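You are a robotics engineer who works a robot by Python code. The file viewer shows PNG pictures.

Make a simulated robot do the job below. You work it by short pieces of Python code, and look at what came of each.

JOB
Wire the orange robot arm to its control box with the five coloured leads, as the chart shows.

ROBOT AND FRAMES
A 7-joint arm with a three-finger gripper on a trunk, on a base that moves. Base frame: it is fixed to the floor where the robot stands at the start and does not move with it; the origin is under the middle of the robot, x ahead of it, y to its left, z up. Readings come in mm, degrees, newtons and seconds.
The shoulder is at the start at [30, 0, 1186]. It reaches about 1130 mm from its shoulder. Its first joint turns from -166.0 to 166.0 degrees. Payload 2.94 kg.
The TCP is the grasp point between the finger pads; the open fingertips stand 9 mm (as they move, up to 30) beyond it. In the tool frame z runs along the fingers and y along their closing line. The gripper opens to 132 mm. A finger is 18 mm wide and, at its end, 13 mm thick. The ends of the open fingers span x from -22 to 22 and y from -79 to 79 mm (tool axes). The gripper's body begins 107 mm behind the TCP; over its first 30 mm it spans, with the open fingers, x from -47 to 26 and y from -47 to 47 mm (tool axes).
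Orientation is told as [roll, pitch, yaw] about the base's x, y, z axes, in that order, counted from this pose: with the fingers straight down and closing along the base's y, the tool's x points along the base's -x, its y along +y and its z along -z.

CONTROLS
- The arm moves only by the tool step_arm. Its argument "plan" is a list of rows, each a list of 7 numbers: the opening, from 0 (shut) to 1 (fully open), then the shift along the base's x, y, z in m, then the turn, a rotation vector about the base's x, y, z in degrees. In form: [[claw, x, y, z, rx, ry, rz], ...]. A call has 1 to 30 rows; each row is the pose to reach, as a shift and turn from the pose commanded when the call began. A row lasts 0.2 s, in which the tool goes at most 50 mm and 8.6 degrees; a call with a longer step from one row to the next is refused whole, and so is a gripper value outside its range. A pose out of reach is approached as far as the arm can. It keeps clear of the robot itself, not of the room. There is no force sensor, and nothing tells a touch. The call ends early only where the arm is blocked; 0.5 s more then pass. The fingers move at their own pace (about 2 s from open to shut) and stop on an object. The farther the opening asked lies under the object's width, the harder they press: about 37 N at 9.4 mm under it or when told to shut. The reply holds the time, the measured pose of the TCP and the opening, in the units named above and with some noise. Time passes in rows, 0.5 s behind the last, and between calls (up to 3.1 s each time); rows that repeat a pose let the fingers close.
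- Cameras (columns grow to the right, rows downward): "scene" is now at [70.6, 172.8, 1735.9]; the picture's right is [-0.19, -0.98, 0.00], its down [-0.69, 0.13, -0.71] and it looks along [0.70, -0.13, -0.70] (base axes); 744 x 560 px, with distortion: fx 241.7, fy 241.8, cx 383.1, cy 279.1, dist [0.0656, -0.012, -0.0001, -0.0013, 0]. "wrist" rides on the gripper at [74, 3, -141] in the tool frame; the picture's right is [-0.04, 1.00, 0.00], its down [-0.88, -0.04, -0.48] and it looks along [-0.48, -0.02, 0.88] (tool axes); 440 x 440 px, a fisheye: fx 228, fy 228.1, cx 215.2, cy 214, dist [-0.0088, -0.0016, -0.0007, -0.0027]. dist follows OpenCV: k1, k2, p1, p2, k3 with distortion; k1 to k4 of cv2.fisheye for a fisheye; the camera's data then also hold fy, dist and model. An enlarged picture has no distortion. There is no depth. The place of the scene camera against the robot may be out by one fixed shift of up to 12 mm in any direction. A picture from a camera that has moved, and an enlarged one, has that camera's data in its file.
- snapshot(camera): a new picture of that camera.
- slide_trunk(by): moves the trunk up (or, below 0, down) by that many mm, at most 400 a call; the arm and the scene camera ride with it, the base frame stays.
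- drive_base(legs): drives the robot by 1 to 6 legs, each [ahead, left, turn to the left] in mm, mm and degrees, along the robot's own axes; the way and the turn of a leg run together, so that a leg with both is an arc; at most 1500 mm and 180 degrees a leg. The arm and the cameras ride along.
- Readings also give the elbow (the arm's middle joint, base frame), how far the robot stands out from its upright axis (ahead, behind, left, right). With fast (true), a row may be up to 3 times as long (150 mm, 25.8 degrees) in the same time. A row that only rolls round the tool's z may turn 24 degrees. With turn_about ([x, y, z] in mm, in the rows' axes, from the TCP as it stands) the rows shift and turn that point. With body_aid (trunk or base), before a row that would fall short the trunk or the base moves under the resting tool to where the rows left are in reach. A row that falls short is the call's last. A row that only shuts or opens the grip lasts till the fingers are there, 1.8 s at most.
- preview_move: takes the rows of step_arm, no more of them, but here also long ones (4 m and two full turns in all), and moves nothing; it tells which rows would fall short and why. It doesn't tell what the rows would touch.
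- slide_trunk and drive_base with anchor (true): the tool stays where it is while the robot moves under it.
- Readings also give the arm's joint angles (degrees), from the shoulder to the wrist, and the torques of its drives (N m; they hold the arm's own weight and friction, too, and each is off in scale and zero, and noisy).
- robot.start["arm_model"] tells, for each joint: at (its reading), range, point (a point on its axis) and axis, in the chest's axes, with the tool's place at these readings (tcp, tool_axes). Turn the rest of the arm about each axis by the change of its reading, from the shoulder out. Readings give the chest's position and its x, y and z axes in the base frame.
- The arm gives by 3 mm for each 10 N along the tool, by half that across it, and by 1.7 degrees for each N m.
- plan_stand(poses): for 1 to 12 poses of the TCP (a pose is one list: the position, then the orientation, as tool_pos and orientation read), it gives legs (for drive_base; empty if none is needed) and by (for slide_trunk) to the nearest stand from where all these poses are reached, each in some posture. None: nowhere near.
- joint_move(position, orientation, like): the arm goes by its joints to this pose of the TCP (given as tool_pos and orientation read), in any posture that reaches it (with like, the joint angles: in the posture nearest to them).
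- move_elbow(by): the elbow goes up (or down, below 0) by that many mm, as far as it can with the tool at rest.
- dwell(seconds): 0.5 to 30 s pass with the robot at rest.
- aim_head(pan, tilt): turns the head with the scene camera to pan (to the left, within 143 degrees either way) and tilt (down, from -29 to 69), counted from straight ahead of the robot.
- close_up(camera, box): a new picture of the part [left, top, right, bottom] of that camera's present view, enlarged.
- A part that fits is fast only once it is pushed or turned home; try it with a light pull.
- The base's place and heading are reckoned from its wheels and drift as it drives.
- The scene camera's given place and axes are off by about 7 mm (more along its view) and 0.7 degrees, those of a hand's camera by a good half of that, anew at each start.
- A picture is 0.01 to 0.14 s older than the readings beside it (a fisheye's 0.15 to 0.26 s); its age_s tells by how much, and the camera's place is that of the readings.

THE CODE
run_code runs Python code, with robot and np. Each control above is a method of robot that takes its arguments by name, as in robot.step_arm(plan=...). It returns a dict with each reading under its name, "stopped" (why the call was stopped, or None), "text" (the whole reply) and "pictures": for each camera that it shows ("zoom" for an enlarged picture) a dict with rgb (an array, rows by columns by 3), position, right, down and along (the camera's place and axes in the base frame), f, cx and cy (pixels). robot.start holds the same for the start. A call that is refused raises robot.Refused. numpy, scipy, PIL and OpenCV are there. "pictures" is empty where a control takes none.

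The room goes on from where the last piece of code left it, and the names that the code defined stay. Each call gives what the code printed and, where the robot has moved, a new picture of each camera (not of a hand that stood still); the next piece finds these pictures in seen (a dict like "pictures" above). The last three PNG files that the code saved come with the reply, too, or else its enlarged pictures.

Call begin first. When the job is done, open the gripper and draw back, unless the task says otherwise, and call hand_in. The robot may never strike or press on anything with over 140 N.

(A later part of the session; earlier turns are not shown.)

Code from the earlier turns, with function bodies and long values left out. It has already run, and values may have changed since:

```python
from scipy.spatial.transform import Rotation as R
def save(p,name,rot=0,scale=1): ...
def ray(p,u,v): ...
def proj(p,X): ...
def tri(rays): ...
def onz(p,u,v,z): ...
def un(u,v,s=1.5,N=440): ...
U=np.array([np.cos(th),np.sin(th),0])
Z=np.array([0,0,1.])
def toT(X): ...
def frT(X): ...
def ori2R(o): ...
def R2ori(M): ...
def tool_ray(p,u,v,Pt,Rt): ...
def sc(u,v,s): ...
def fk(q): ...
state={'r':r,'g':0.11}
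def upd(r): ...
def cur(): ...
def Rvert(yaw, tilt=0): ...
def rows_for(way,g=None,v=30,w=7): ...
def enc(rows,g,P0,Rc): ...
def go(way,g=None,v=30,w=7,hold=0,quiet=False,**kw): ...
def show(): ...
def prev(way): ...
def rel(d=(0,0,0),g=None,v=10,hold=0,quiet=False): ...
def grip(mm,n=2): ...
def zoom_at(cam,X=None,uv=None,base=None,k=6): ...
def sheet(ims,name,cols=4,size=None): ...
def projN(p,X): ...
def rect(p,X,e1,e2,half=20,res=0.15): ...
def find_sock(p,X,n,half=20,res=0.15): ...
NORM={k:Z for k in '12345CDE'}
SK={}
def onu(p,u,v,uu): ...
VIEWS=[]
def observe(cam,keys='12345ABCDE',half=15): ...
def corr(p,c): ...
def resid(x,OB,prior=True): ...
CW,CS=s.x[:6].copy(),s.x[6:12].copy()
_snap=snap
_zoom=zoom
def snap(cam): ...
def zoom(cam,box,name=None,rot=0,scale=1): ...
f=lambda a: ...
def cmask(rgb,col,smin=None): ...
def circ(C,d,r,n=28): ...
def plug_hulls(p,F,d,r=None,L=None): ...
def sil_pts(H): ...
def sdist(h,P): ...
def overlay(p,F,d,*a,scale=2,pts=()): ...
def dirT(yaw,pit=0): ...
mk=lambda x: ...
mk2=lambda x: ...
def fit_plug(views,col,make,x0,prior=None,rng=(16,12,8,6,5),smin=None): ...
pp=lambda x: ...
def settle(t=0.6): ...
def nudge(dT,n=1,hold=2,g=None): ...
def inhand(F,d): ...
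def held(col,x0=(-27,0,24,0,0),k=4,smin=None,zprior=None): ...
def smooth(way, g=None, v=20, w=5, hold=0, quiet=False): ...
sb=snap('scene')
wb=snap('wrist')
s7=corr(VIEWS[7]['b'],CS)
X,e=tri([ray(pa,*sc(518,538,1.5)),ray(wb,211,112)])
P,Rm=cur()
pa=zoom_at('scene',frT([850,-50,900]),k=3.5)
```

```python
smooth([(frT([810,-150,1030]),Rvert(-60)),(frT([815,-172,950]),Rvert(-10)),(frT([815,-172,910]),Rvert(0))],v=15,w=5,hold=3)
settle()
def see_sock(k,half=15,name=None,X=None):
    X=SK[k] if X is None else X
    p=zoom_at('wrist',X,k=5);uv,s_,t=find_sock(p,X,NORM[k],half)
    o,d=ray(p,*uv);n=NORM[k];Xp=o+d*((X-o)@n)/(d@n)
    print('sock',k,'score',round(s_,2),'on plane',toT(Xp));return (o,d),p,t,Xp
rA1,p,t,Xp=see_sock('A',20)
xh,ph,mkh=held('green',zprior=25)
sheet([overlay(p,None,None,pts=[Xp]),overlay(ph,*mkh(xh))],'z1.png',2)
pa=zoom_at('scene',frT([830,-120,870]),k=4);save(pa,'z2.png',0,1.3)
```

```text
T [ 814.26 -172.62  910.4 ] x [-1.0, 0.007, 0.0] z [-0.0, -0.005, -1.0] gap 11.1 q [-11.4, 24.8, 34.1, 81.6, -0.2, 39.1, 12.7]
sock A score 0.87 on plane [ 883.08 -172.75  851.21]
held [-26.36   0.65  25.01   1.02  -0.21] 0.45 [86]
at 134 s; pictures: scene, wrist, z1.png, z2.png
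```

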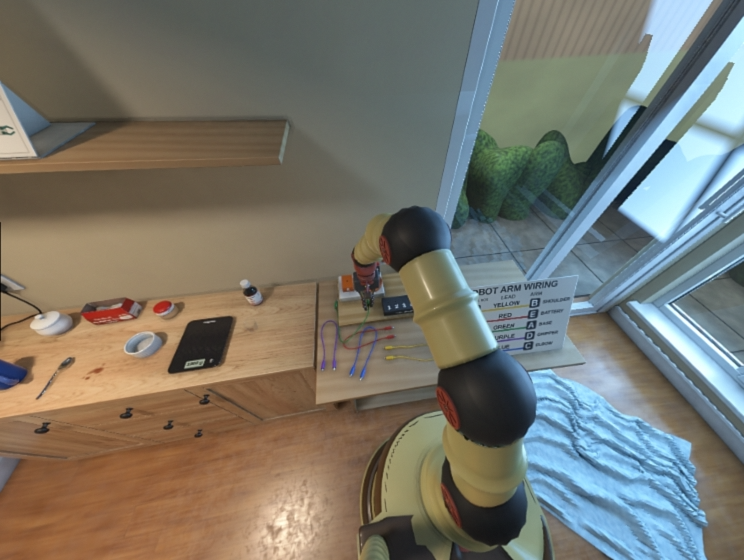

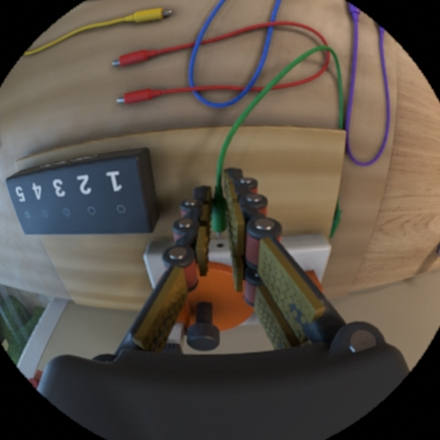

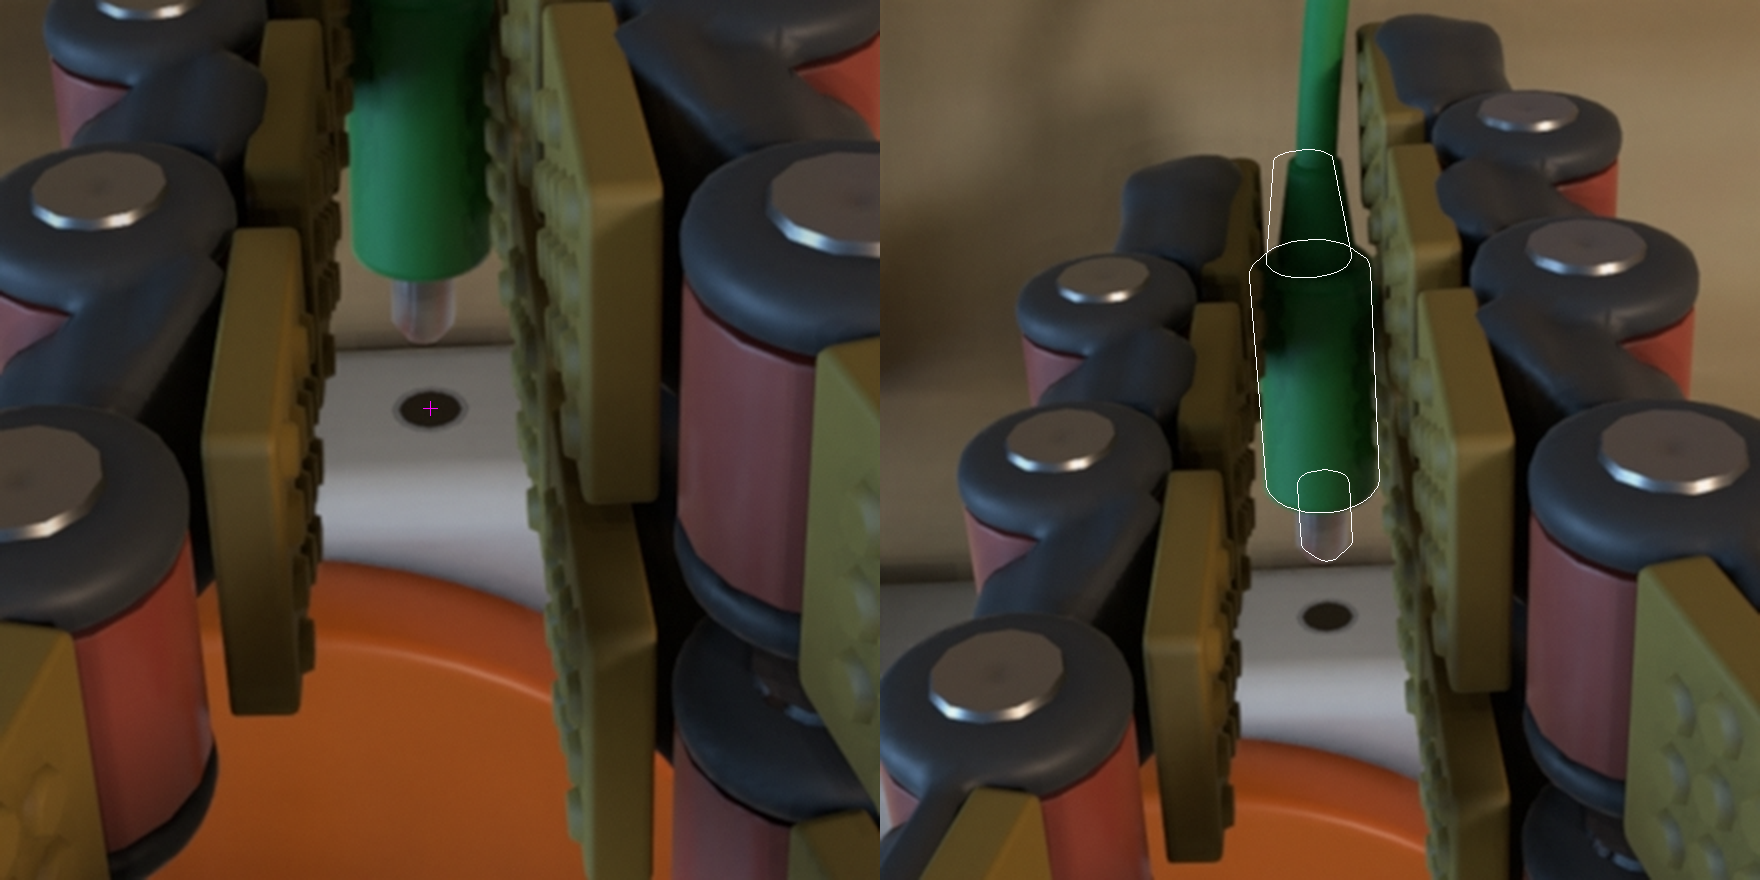

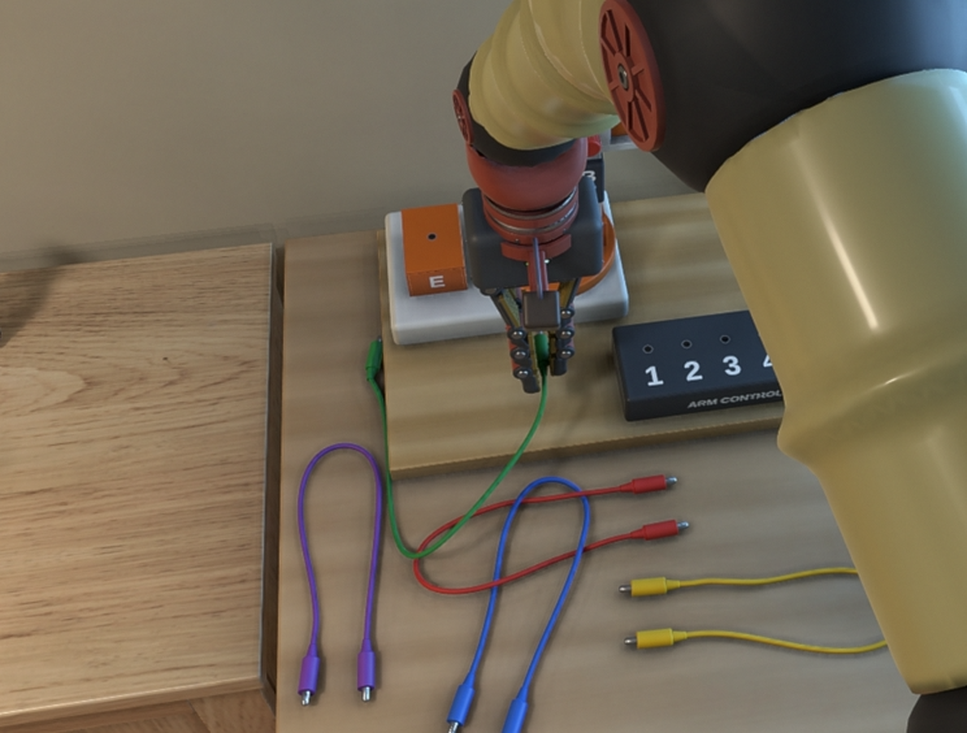

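```python
def chestM():
    r=state['r'];return np.array(r['chest position']),np.array(r['chest axes']).T
def jac():
    r=state['r'];q=np.array(r['joint angles'],float);c,M=chestM();p0=fk(q)[0];J=[]
    for i in range(7):
        qq=q.copy();qq[i]+=0.1;J.append(M@(fk(qq)[0]-p0)/np.radians(0.1)/1000)
    return np.array(J)
TW=np.array([.5,.5,.4,.3,.08,.12,.06])
def force(t0):
    # force of the world on the tool, table axes
    dt=np.array(state['r']['joint torques'])-t0
    return toT(-np.linalg.lstsq(jac()/TW[:,None],dt/TW,rcond=None)[0])
def tq(): return np.array(state['r']['joint torques'])
def hand_plug(xh):
    a,b=np.radians(xh[3:5]);return np.array(xh[:3]),np.array([-np.cos(a)*np.cos(b),np.sin(a)*np.cos(b),np.sin(b)])
def tip_now(xh):
    P,Rm=cur();F,d=hand_plug(xh);return P+Rm@(F+d*9)
def sock_on(k,axis,val,half=12,X=None):
    X=SK[k] if X is None else X
    p=zoom_at('wrist',X,k=5);uv,s_,t=find_sock(p,X,NORM[k],half)
    o,d=ray(p,*uv);return o+d*(val-o@axis)/(d@axis),s_,p,(o,d)
xh=np.array([-26.3,0.75,25,0,0])
SA=onz(p,*proj(p,Xp),853.4);print(toT(SA))
F,d=hand_plug(xh);Rm=Rvert(0)
go([(SA-U*20-Rm@(F+9*d),Rm)],v=10,hold=4)
S2,s_,p,rA2=sock_on('A',Z,853.4,X=SA);print(toT(S2),s_,toT(tip_now(xh)))
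e=toT(S2-U*5-tip_now(xh));nudge(e,n=3,hold=4)
S3,s_,p,rA3=sock_on('A',Z,853.4,X=S2);print(toT(S3),s_,toT(tip_now(xh)));print(toT(tri([rA1,rA2,rA3])[0]))
P,Rm=cur();overlay(p,P+Rm@F,Rm@d,pts=[S3]).save('z1.png');show()
```

```text
[ 881.45 -172.75  853.4 ]
T [ 827.35 -172.06  876.5 ] x [-1.0, -0.005, 0.002] z [-0.002, 0.005, -1.0] gap 11.1 q [-11.0, 29.1, 34.5, 78.7, 0.5, 37.5, 11.3]
[ 882.42 -171.24  853.4 ] 0.858576774597168 [ 862.6  -170.99  851.44]
[ 882.42 -173.63  853.4 ] 0.7750171422958374 [ 875.26 -172.25  854.34]
[ 877.9  -172.55  858.94]
T [ 840.01 -173.31  879.4 ] x [-1.0, -0.005, 0.002] z [-0.002, 0.005, -1.0] gap 11.1 q [-10.7, 30.6, 33.5, 76.8, 0.5, 38.8, 11.0]
at 138 s; pictures: scene, wrist, z1.png
```

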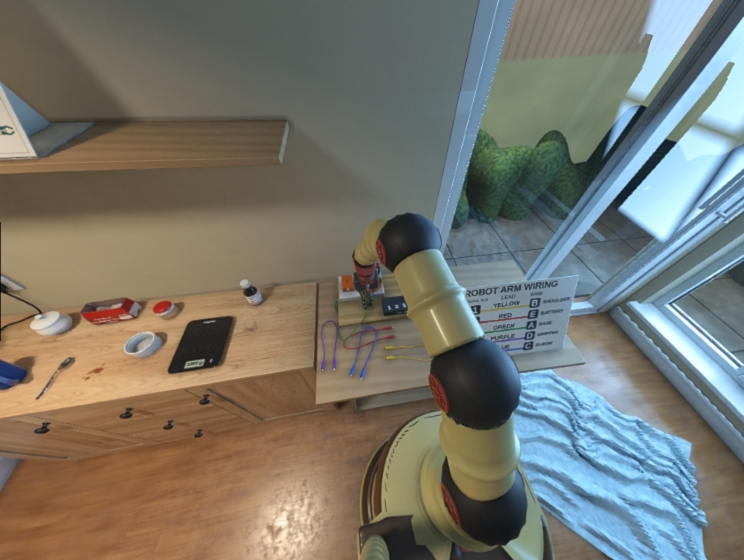

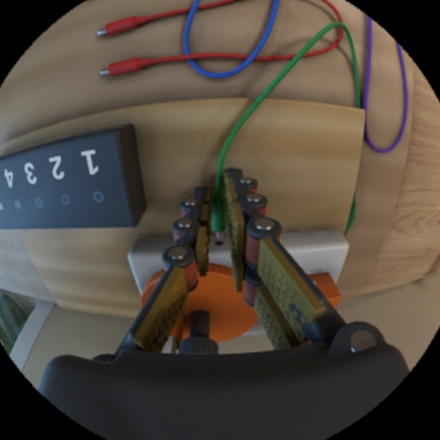

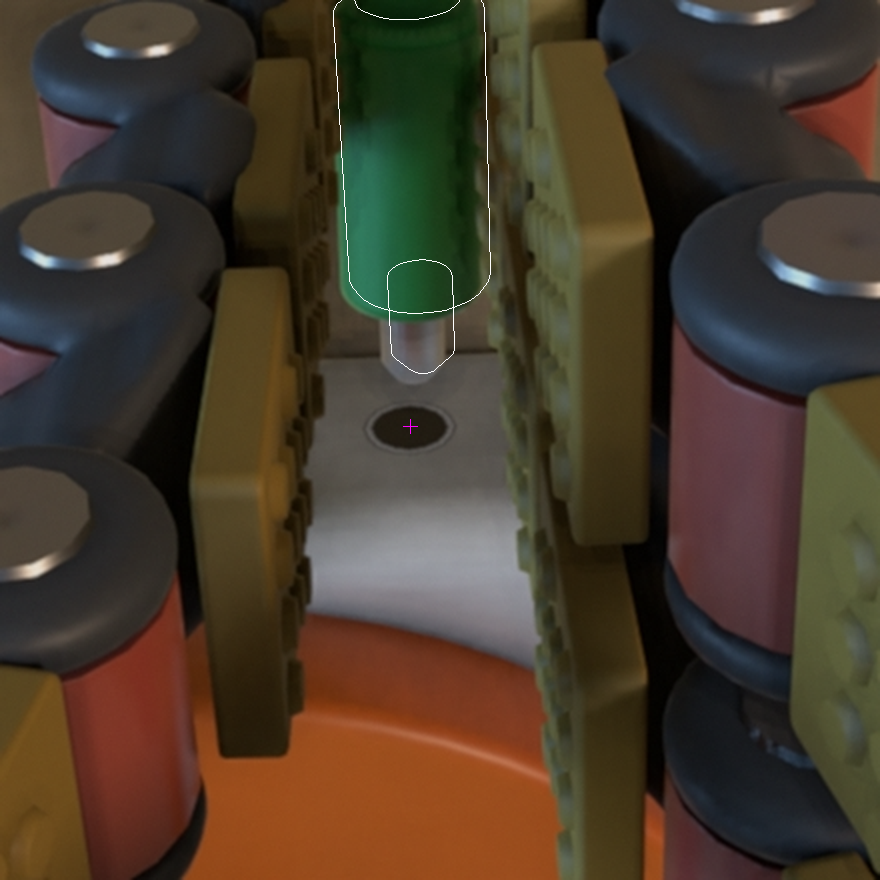

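```python
ps_=[];rs_=[]
for vw in VIEWS:
    if vw['cam']!='wrist':continue
    b=corr(vw['b'],CW);P=np.array(vw['r']['tool_pos']);Rm=ori2R(vw['r']['orientation'])
    ps_.append(Rm.T@(b['position']-P));rs_.append(Rm.T@np.stack([b['right'],b['down'],b['along']],1))
CP=np.mean(ps_,0);CRm=R.from_matrix(rs_).mean();print(CP,np.std(ps_,0),np.degrees((R.from_matrix(rs_)*CRm.inv()).as_rotvec().std(0)));CRm=CRm.as_matrix()
def fixcam(p):
    P,Rm=cur();q=dict(p);q['position']=P+Rm@CP;q['right'],q['down'],q['along']=(Rm@CRm).T;return q
def snap(cam): return fixcam(_snap(cam)) if cam=='wrist' else corr(_snap(cam),CS)
def zoom(cam,box,name=None,rot=0,scale=1):
    p=_zoom(cam,box,name,rot,scale);return fixcam(p) if cam=='wrist' else corr(p,CS)
xh,ph,mkh=held('green',zprior=25)
S3,s_,p,rA3=sock_on('A',Z,tip_now(xh)[2],X=S3);print(toT(S3),s_,toT(tip_now(xh)))
sheet([overlay(p,*mkh(xh),pts=[S3]),overlay(ph,*mkh(xh))],'z1.png',2)
```

```text
[  71.5    -0.37 -130.57] [0.92 0.85 0.88] [0.08 0.1  0.06]
held [-26.14  -0.43  25.01  -2.43   0.54] 0.49 [86]
[ 881.05 -173.94  854.24] 0.7911214828491211 [ 875.1  -173.81  854.24]
at 138 s; pictures: z1.png
```

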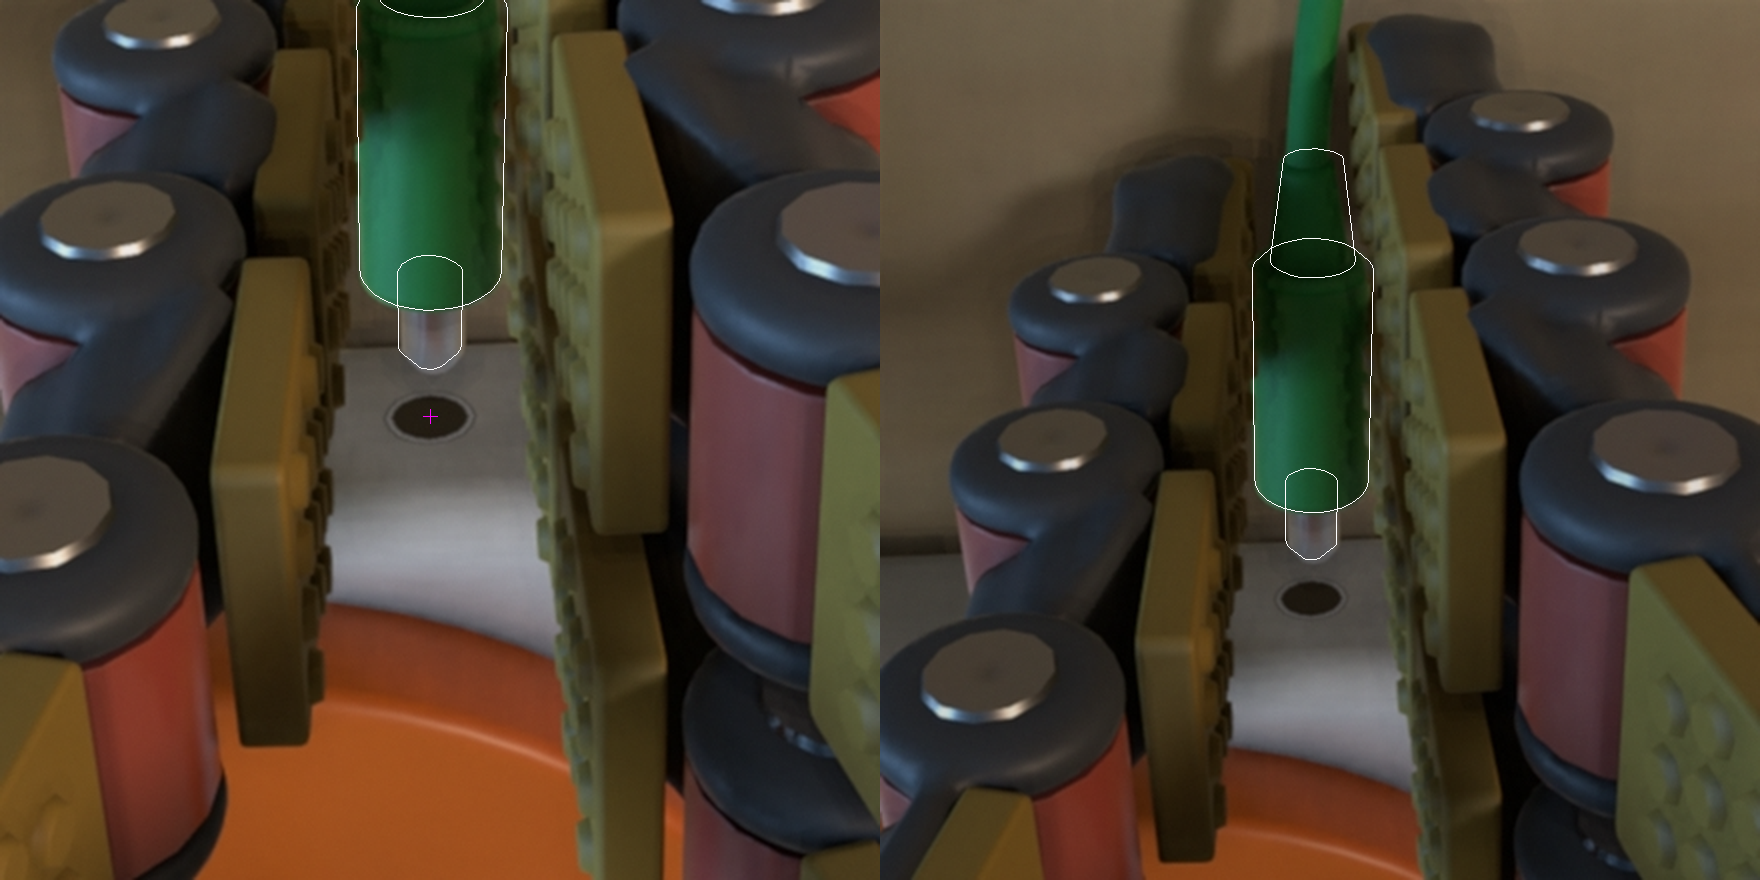

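```python
BOX=[183,196,257,270]
def tipview(): return zoom('wrist',BOX)
t0=tq();ims=[]
for i in range(6):
    r=nudge([1.5,0,0],hold=2);print(toT(r['tool_pos']),force(t0));ims.append(tipview()['rgb'])
sheet(ims,'z1.png',3)
```

```text
[ 842.2  -173.27  880.2 ] [ 0.26 -0.11 -0.69]
[ 844.21 -173.34  879.7 ] [ 0.    0.4  -0.54]
[ 845.74 -174.3   879.4 ] [-0.17  0.7  -0.63]
[ 845.76 -173.85  880.2 ] [-0.51  1.09 -1.15]
[ 846.3  -173.92  880.  ] [-1.56  0.79 -1.61]
[ 848.22 -172.7   880.2 ] [-2.31 -0.25 -1.73]
at 142 s; pictures: scene, wrist, z1.png
```

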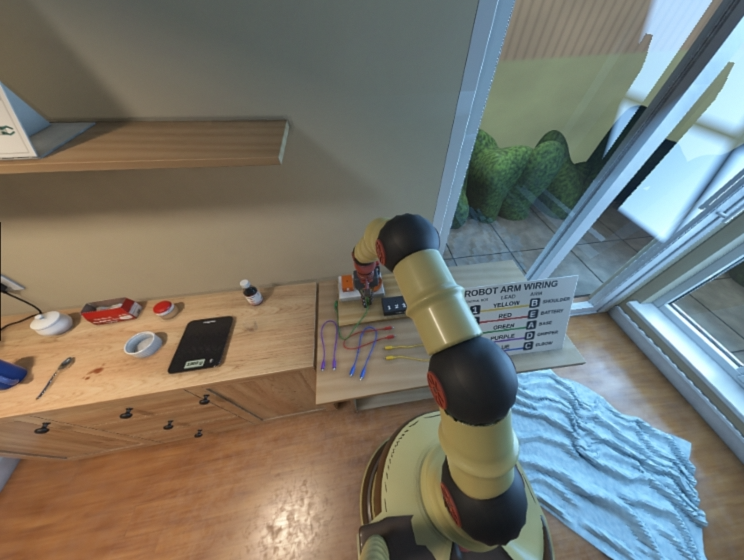

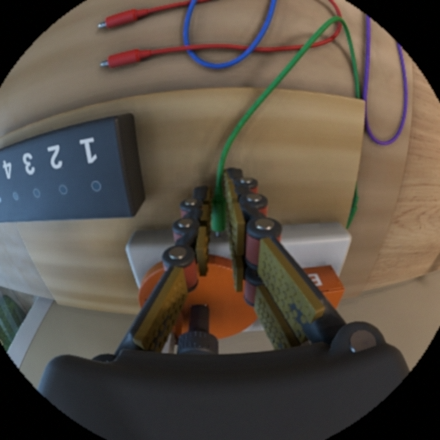

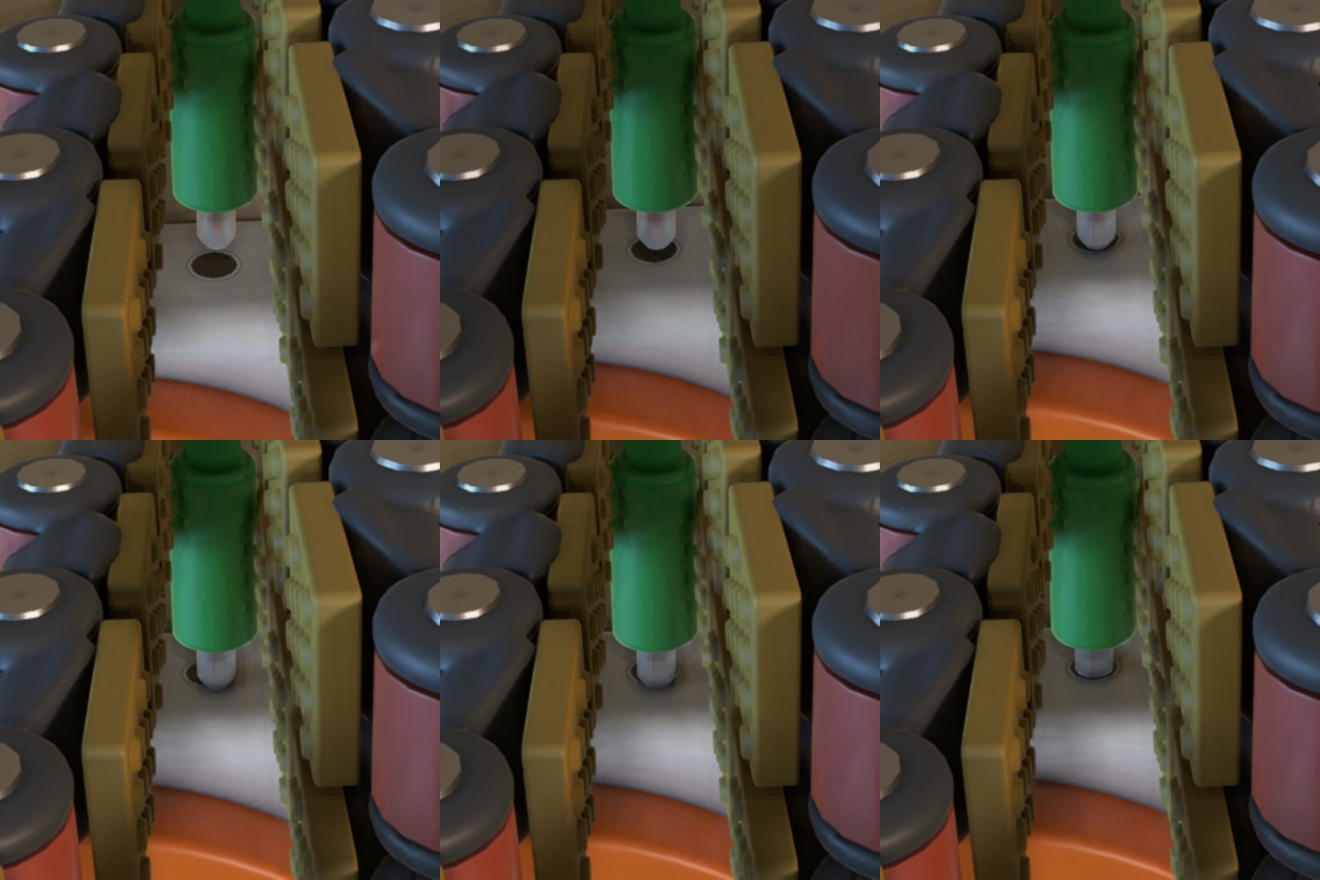

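```python
ims=[]
for i in range(6):
    r=nudge([1.8,0,-0.6 if i==0 else 0],hold=2);Fx=force(t0);print(toT(r['tool_pos']),Fx,r['orientation']);ims.append(tipview()['rgb'])
    if Fx[0]<-16:break
sheet(ims,'z1.png',3)
```

```text
[ 850.39 -173.32  880.5 ] [-3.96 -0.71  1.59] [0.2, 0.2, 28.8]
[ 849.57 -173.78  879.7 ] [-5.03  0.68  2.5 ] [0.2, 0.3, 29.1]
[ 851.06 -172.31  879.7 ] [-6.82  0.39  0.43] [0.1, 0.4, 29.0]
[ 851.47 -173.23  880.3 ] [-9.09  0.38  0.56] [0.1, 0.5, 29.0]
[ 854.49 -175.    879.1 ] [-5.84 -1.23 -0.16] [0.0, 0.5, 28.9]
[ 856.11 -172.47  880.4 ] [-8.21 -0.27  0.44] [0.2, 0.6, 28.9]
at 146 s; pictures: scene, wrist, z1.png
```

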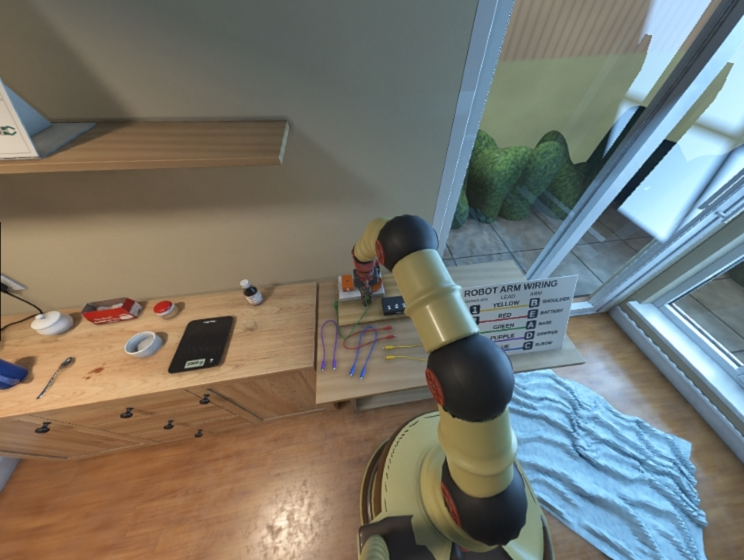

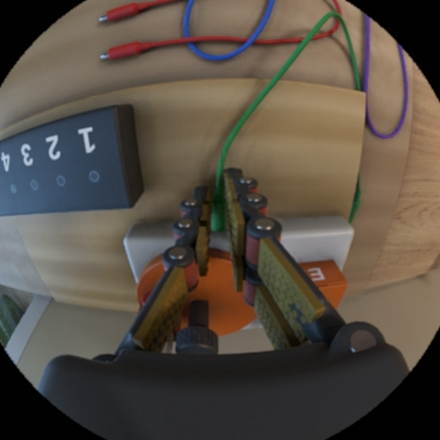

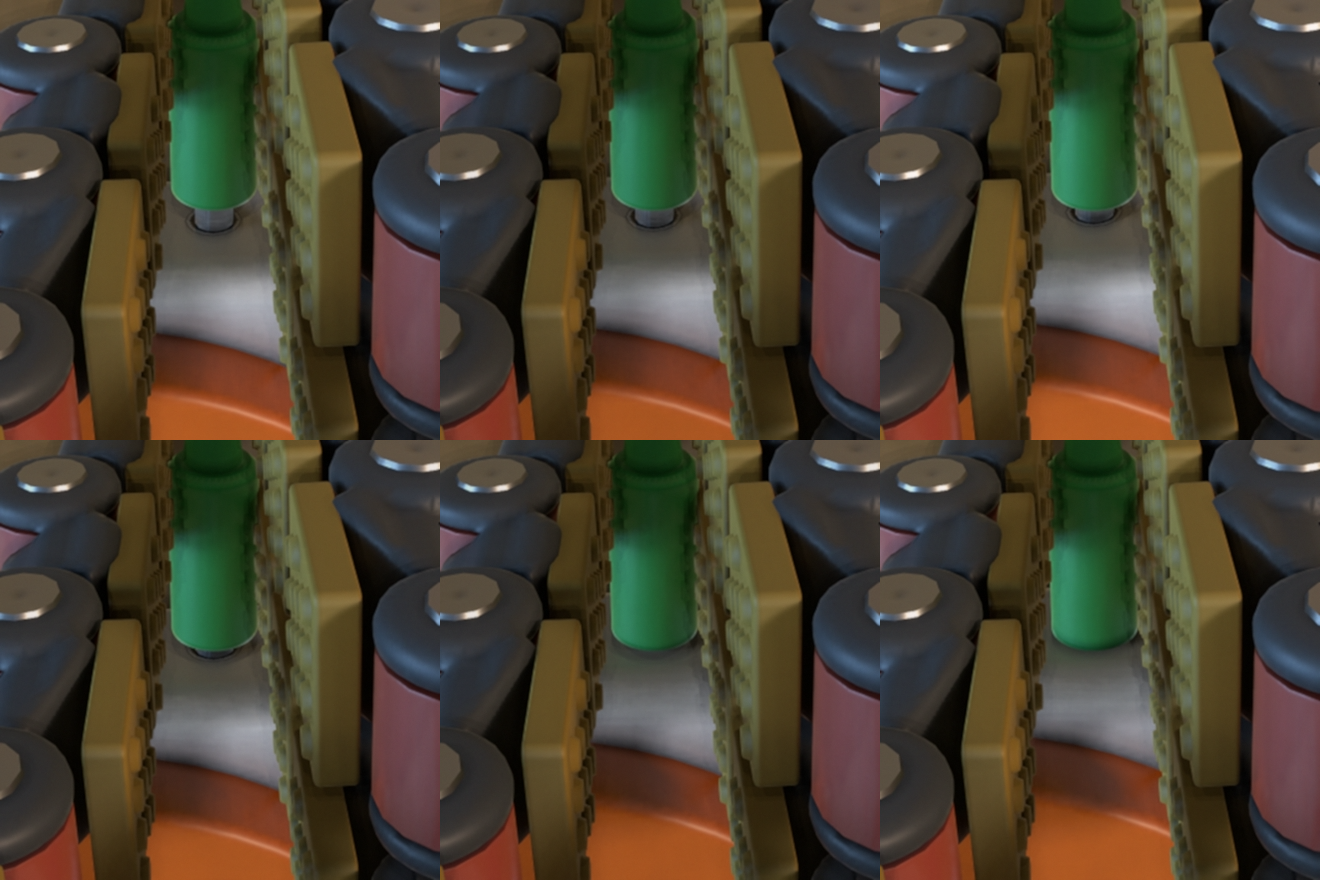

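```python
ims=[]
for i in range(3):
    r=nudge([1.5,0,0],hold=2);Fx=force(t0);print(toT(r['tool_pos']),Fx,r['orientation']);ims.append(tipview()['rgb'])
    if Fx[0]<-13:break
for i in range(8):
    r=nudge([-2,0,0],hold=2);Fx=force(t0);print('back',toT(r['tool_pos']),Fx,r['orientation'])
    if Fx[0]>1.8:break
ims.append(tipview()['rgb'])
sheet(ims,'z1.png',4)
```

```text
[ 856.42 -172.52  879.9 ] [-10.78  -0.77  -0.24] [0.0, 0.8, 28.9]
[ 855.81 -174.47  877.9 ] [-12.8   -1.1    0.18] [0.1, 1.0, 29.0]
[ 855.98 -174.56  877.6 ] [-15.32  -0.41   1.02] [0.1, 1.2, 29.1]
back [ 855.93 -174.65  877.5 ] [-12.29  -0.95   1.47] [0.2, 1.1, 29.0]
back [ 855.89 -174.74  877.4 ] [-9.42  0.24 -0.94] [0.2, 0.8, 29.0]
back [ 856.05 -174.03  878.  ] [-5.97 -0.36 -2.26] [0.2, 0.8, 29.2]
back [ 855.91 -174.07  877.9 ] [-2.31  0.44 -2.92] [0.1, 0.5, 29.2]
back [ 855.78 -173.89  877.8 ] [ 1.41 -1.51 -4.2 ] [0.2, 0.2, 28.9]
back [ 855.33 -174.09  877.8 ] [ 5.87 -1.51 -4.54] [0.1, -0.2, 28.8]
at 153 s; pictures: scene, wrist, z1.png
```

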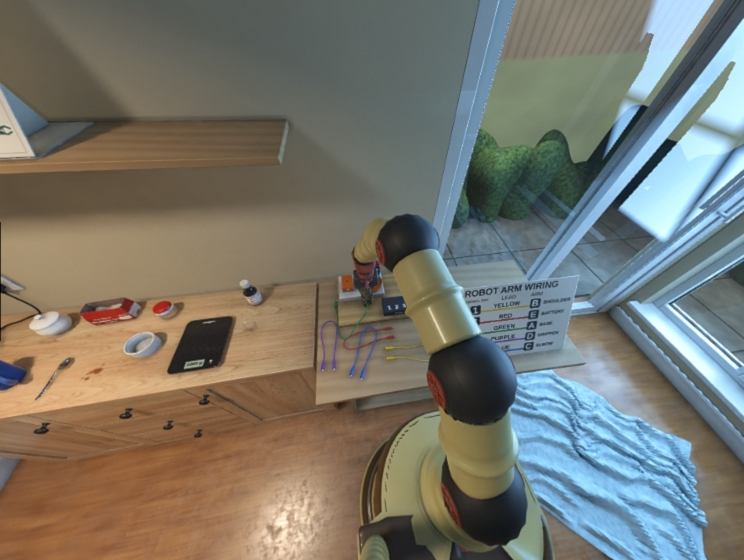

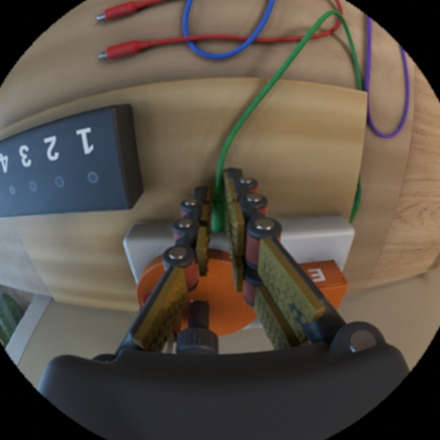

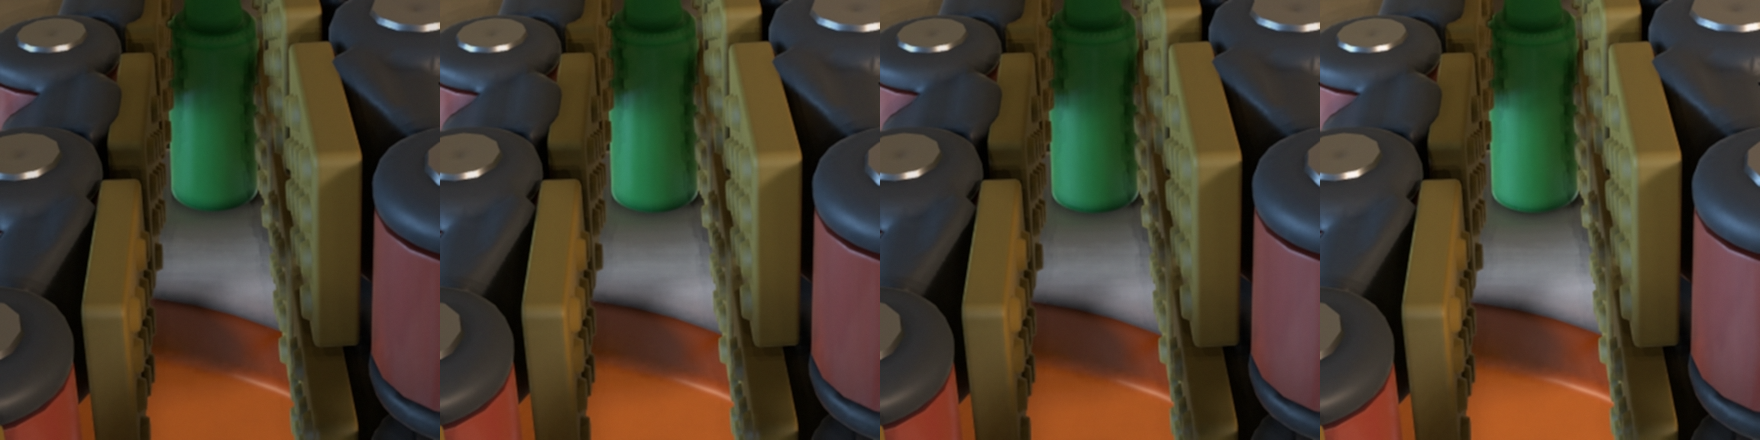

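```python
r=nudge([7,0,0],n=3,hold=1);print(force(t0))
r=nudge([-3.5,0,0],n=2,hold=2);print(force(t0))
grip(28,3)
r=nudge([-3,0,60],n=4,hold=0)
go([(frT([790,-190,980]),Rvert(0,0))],g=60/132,hold=4)
pa=zoom_at('wrist',SA,k=3);save(pa,'z1.png',2,1.6)
pa=zoom_at('scene',frT([830,-120,870]),k=4);save(pa,'z2.png',0,1.3)
```

```text
[-6.28  0.02 -3.33]
[-1.04 -1.64 -3.67]
T [ 790.7  -190.14  981.9 ] x [-1.0, 0.0, 0.002] z [-0.002, -0.005, -1.0] gap 59.6 q [-10.1, 16.6, 32.8, 86.9, -0.1, 43.7, 11.2]
at 159 s; pictures: scene, wrist, z1.png, z2.png
```

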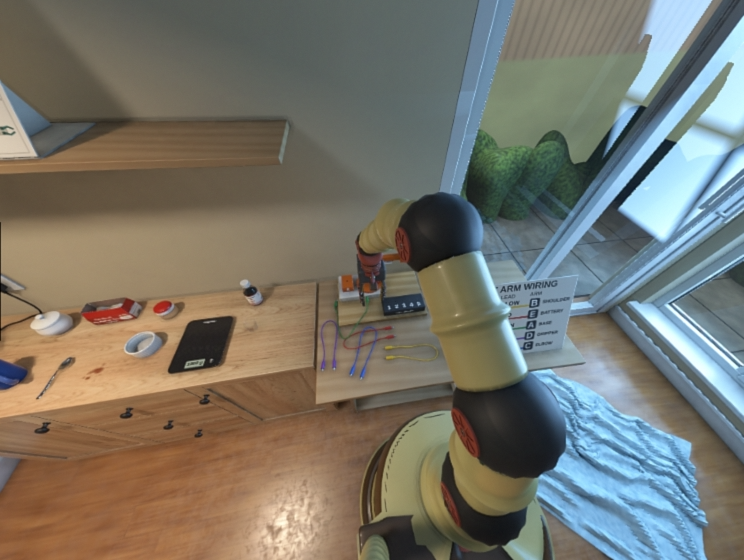

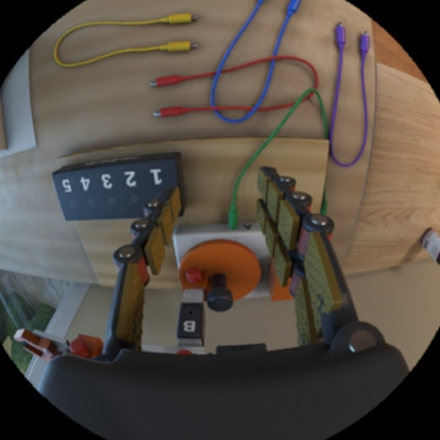

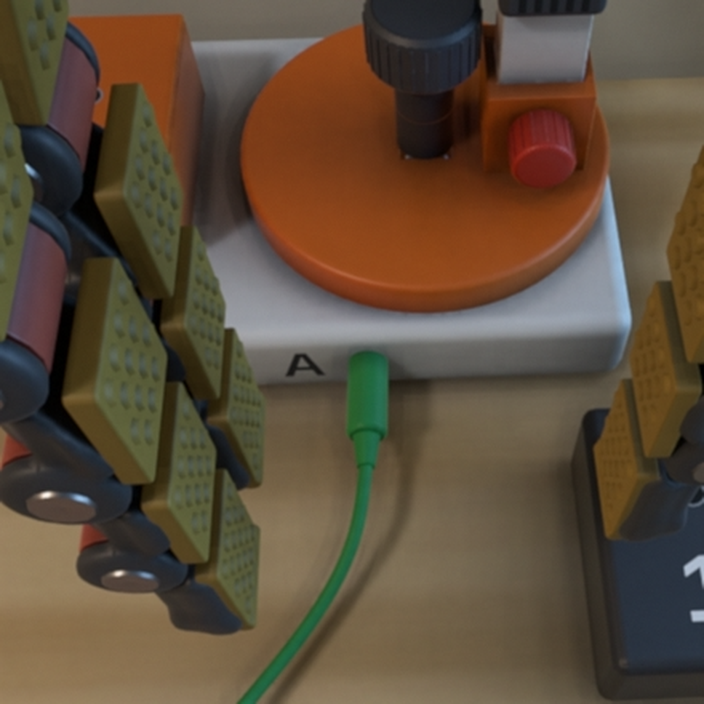

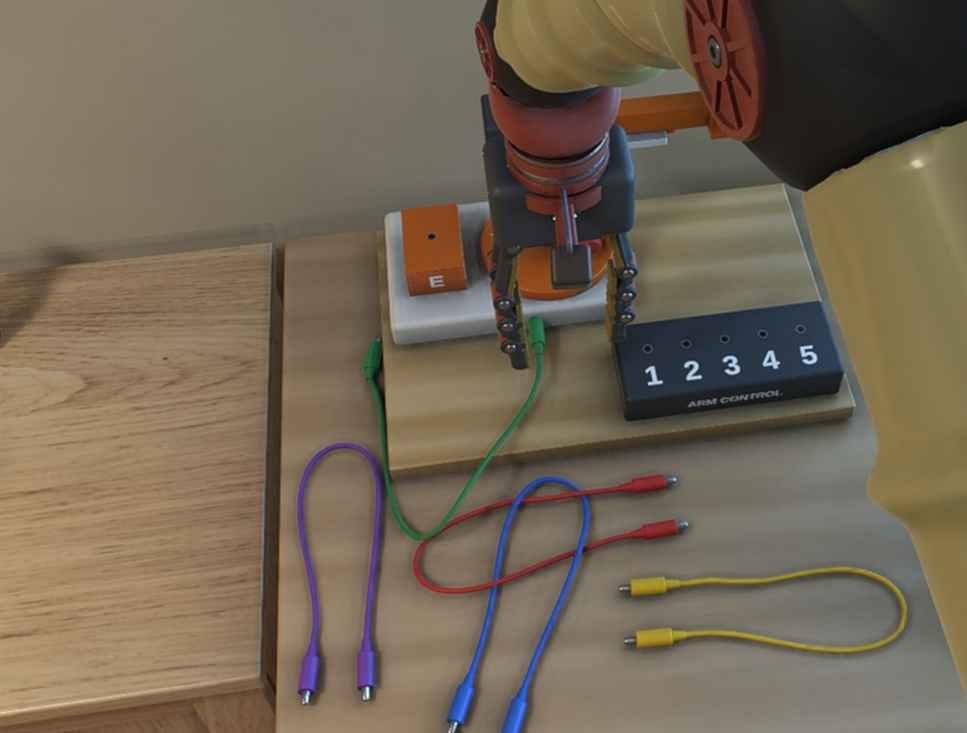

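```python
def look_plug(col,x,k=4,smin=None,zp=None,wz=3,wp=10):
    d=dirT(x[3],x[4]);p=zoom_at('wrist',frT(x[:3])-15*d,k=k);zp=x[2] if zp is None else zp
    x,e,n=fit_plug([p],col,mk,x,lambda y:np.array([y[4]*wp,(y[2]-zp)*wz]),rng=(26,18,12,8,6,5),smin=smin)
    print('plug',x,e,n);return x,p
def over_plug(x,h,out=27.5,g=None,v=25,hold=4):
    d=dirT(x[3]);P=frT(x[:3])-d*out;P[2]=x[2]+h
    go([(P,Rvert(x[3]))],g=g,v=v,hold=hold,quiet=True)
def touch_down(maxn=12,step=1.2,thr=2.5):
    t0=tq()
    for i in range(maxn):
        r=nudge([0,0,-step],hold=1);Fz=force(t0)[2]
        if Fz>thr:break
    print('touch',i,toT(r['tool_pos']),round(Fz,1));return Fz
def grab(col,x,out=27.5,smin=None,lift=25):
    over_plug(x,32,out,v=12)
    x,p=look_plug(col,x,smin=smin)
    Fh,dh=inhand(*mk(x));P,Rm=cur();e=toT(Rm@np.array([Fh[0]+out+0.54*(Fh[2]-32),Fh[1]+.3,0]));print('corr',e)
    if np.linalg.norm(e)>6: raise Exception('far off')
    nudge([e[0],e[1],-1],hold=2)
    Fz=touch_down()
    if Fz>2.5: nudge([0,0,Fz*0.3],hold=1)
    x,p=look_plug(col,x,smin=smin);print('in hand before closing',inhand(*mk(x))[0])
    r=grip(0,4);print('gap',r['finger_gap'])
    r=nudge([0,0,lift],n=3,hold=4);print('gap',r['finger_gap'])
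    xh,ph,mkh=held(col,x0=(-out,0,25,0,0),zprior=25,smin=smin)
    sheet([overlay(p,*mk(x)),overlay(ph,*mkh(xh))],'z1.png',2,size=660)
    return xh
x=np.array([647.3,-215,823.5,87,0])
go([(frT([700,-230,980]),Rvert(40))],g=28/132,quiet=True)
over_plug(x,65)
x,p=look_plug('yellow',x);overlay(p,*mk(x)).save('z1.png')
```

```text
plug [ 644.86 -214.75  821.72   86.3     0.01] 0.87 [167]
at 163 s; pictures: scene, wrist, z1.png
```

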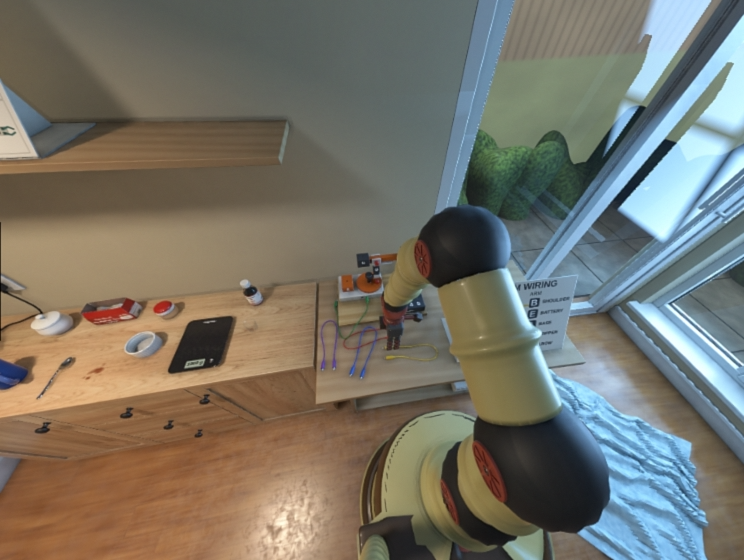

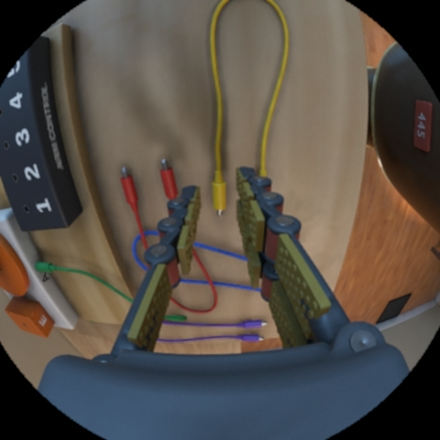

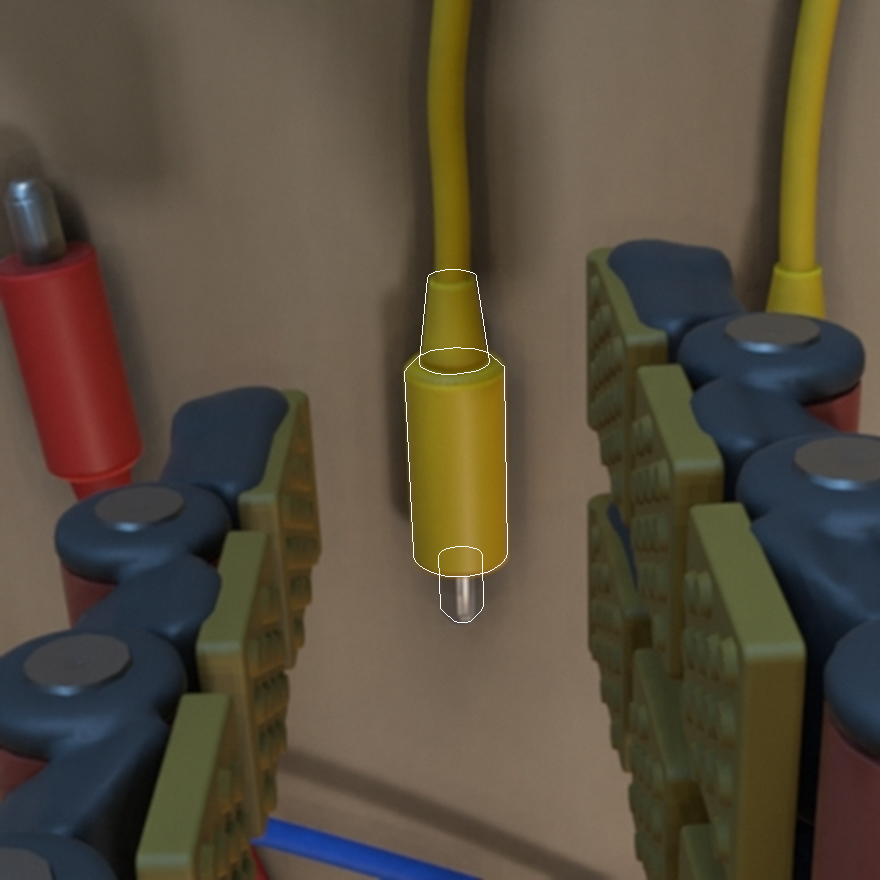

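```python
x,p=look_plug('yellow',x,zp=823.3,wz=20,smin=150)
xh=grab('yellow',x,out=28,smin=150)
```

```text
plug [ 644.89 -215.52  823.31   86.32   -0.  ] 0.27 [171]
plug [ 646.69 -217.26  824.86   85.99   -0.02] 0.56 [193]
corr [-0.41 -0.7   0.  ]
touch 5 [ 646.16 -245.91  848.8 ] 3.5
plug [ 647.29 -218.31  825.03   85.98   -0.04] 0.51 [201]
in hand before closing [-27.52   0.66  23.77]
gap 11.6
gap 11.6
held [-29.31  -0.24  25.04  -0.88   1.52] 0.88 [153]
at 172 s; pictures: scene, wrist, z1.png
```

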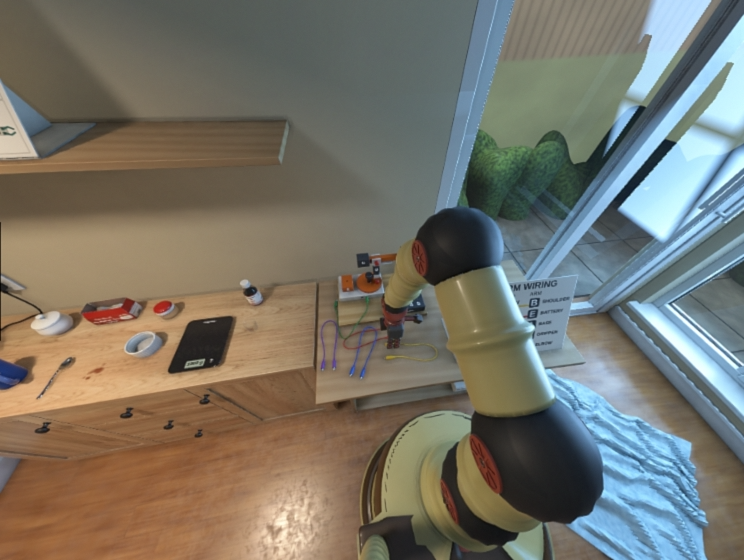

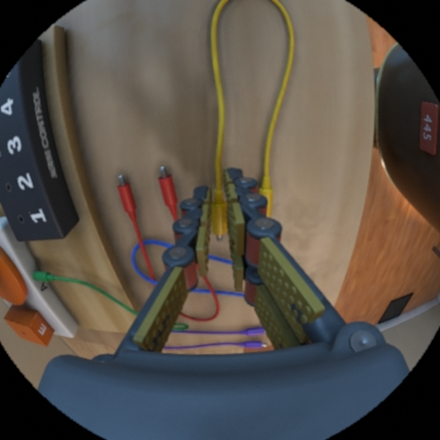

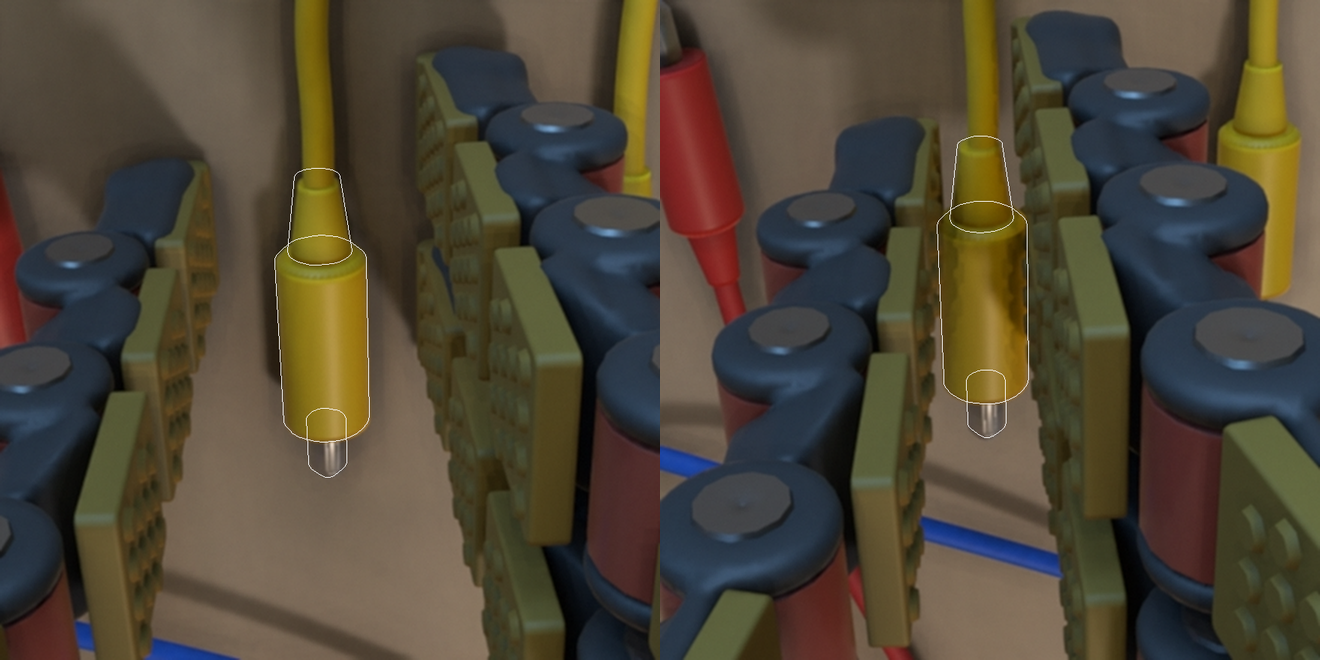

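```python
RB=R.from_rotvec(U*np.radians(-12)).as_matrix()@Rvert(0,2.5)
print(toT(RB[:,2]))
F,d=hand_plug(xh)
SB=SK['B']+frT([-1,-0.5,0])
smooth([(frT([680,-270,960]),Rvert(60)),(frT([780,-260,1000]),Rvert(10)),(SB-U*55-RB@(F+9*d),RB)],v=18,w=6,hold=4)
rB1,p,t,Xp=see_sock('B',15)
pk=zoom('wrist',[130,200,300,370])
sheet([overlay(p,None,None,pts=[Xp]),overlay(pk,None,None)],'z1.png',2)
pa=zoom_at('scene',frT([760,-250,870]),k=4);save(pa,'z2.png',0,1.3)
```

```text
[ 0.04 -0.21 -0.98]
T [ 833.35 -222.38  976.4 ] x [-0.999, -0.012, -0.042] z [0.043, -0.207, -0.977] gap 11.6 q [-11.9, 21.4, 31.9, 81.1, -17.1, 46.7, 24.3]
sock B score 1.35 on plane [ 930.38 -228.47  952.13]
at 177 s; pictures: scene, wrist, z1.png, z2.png
```

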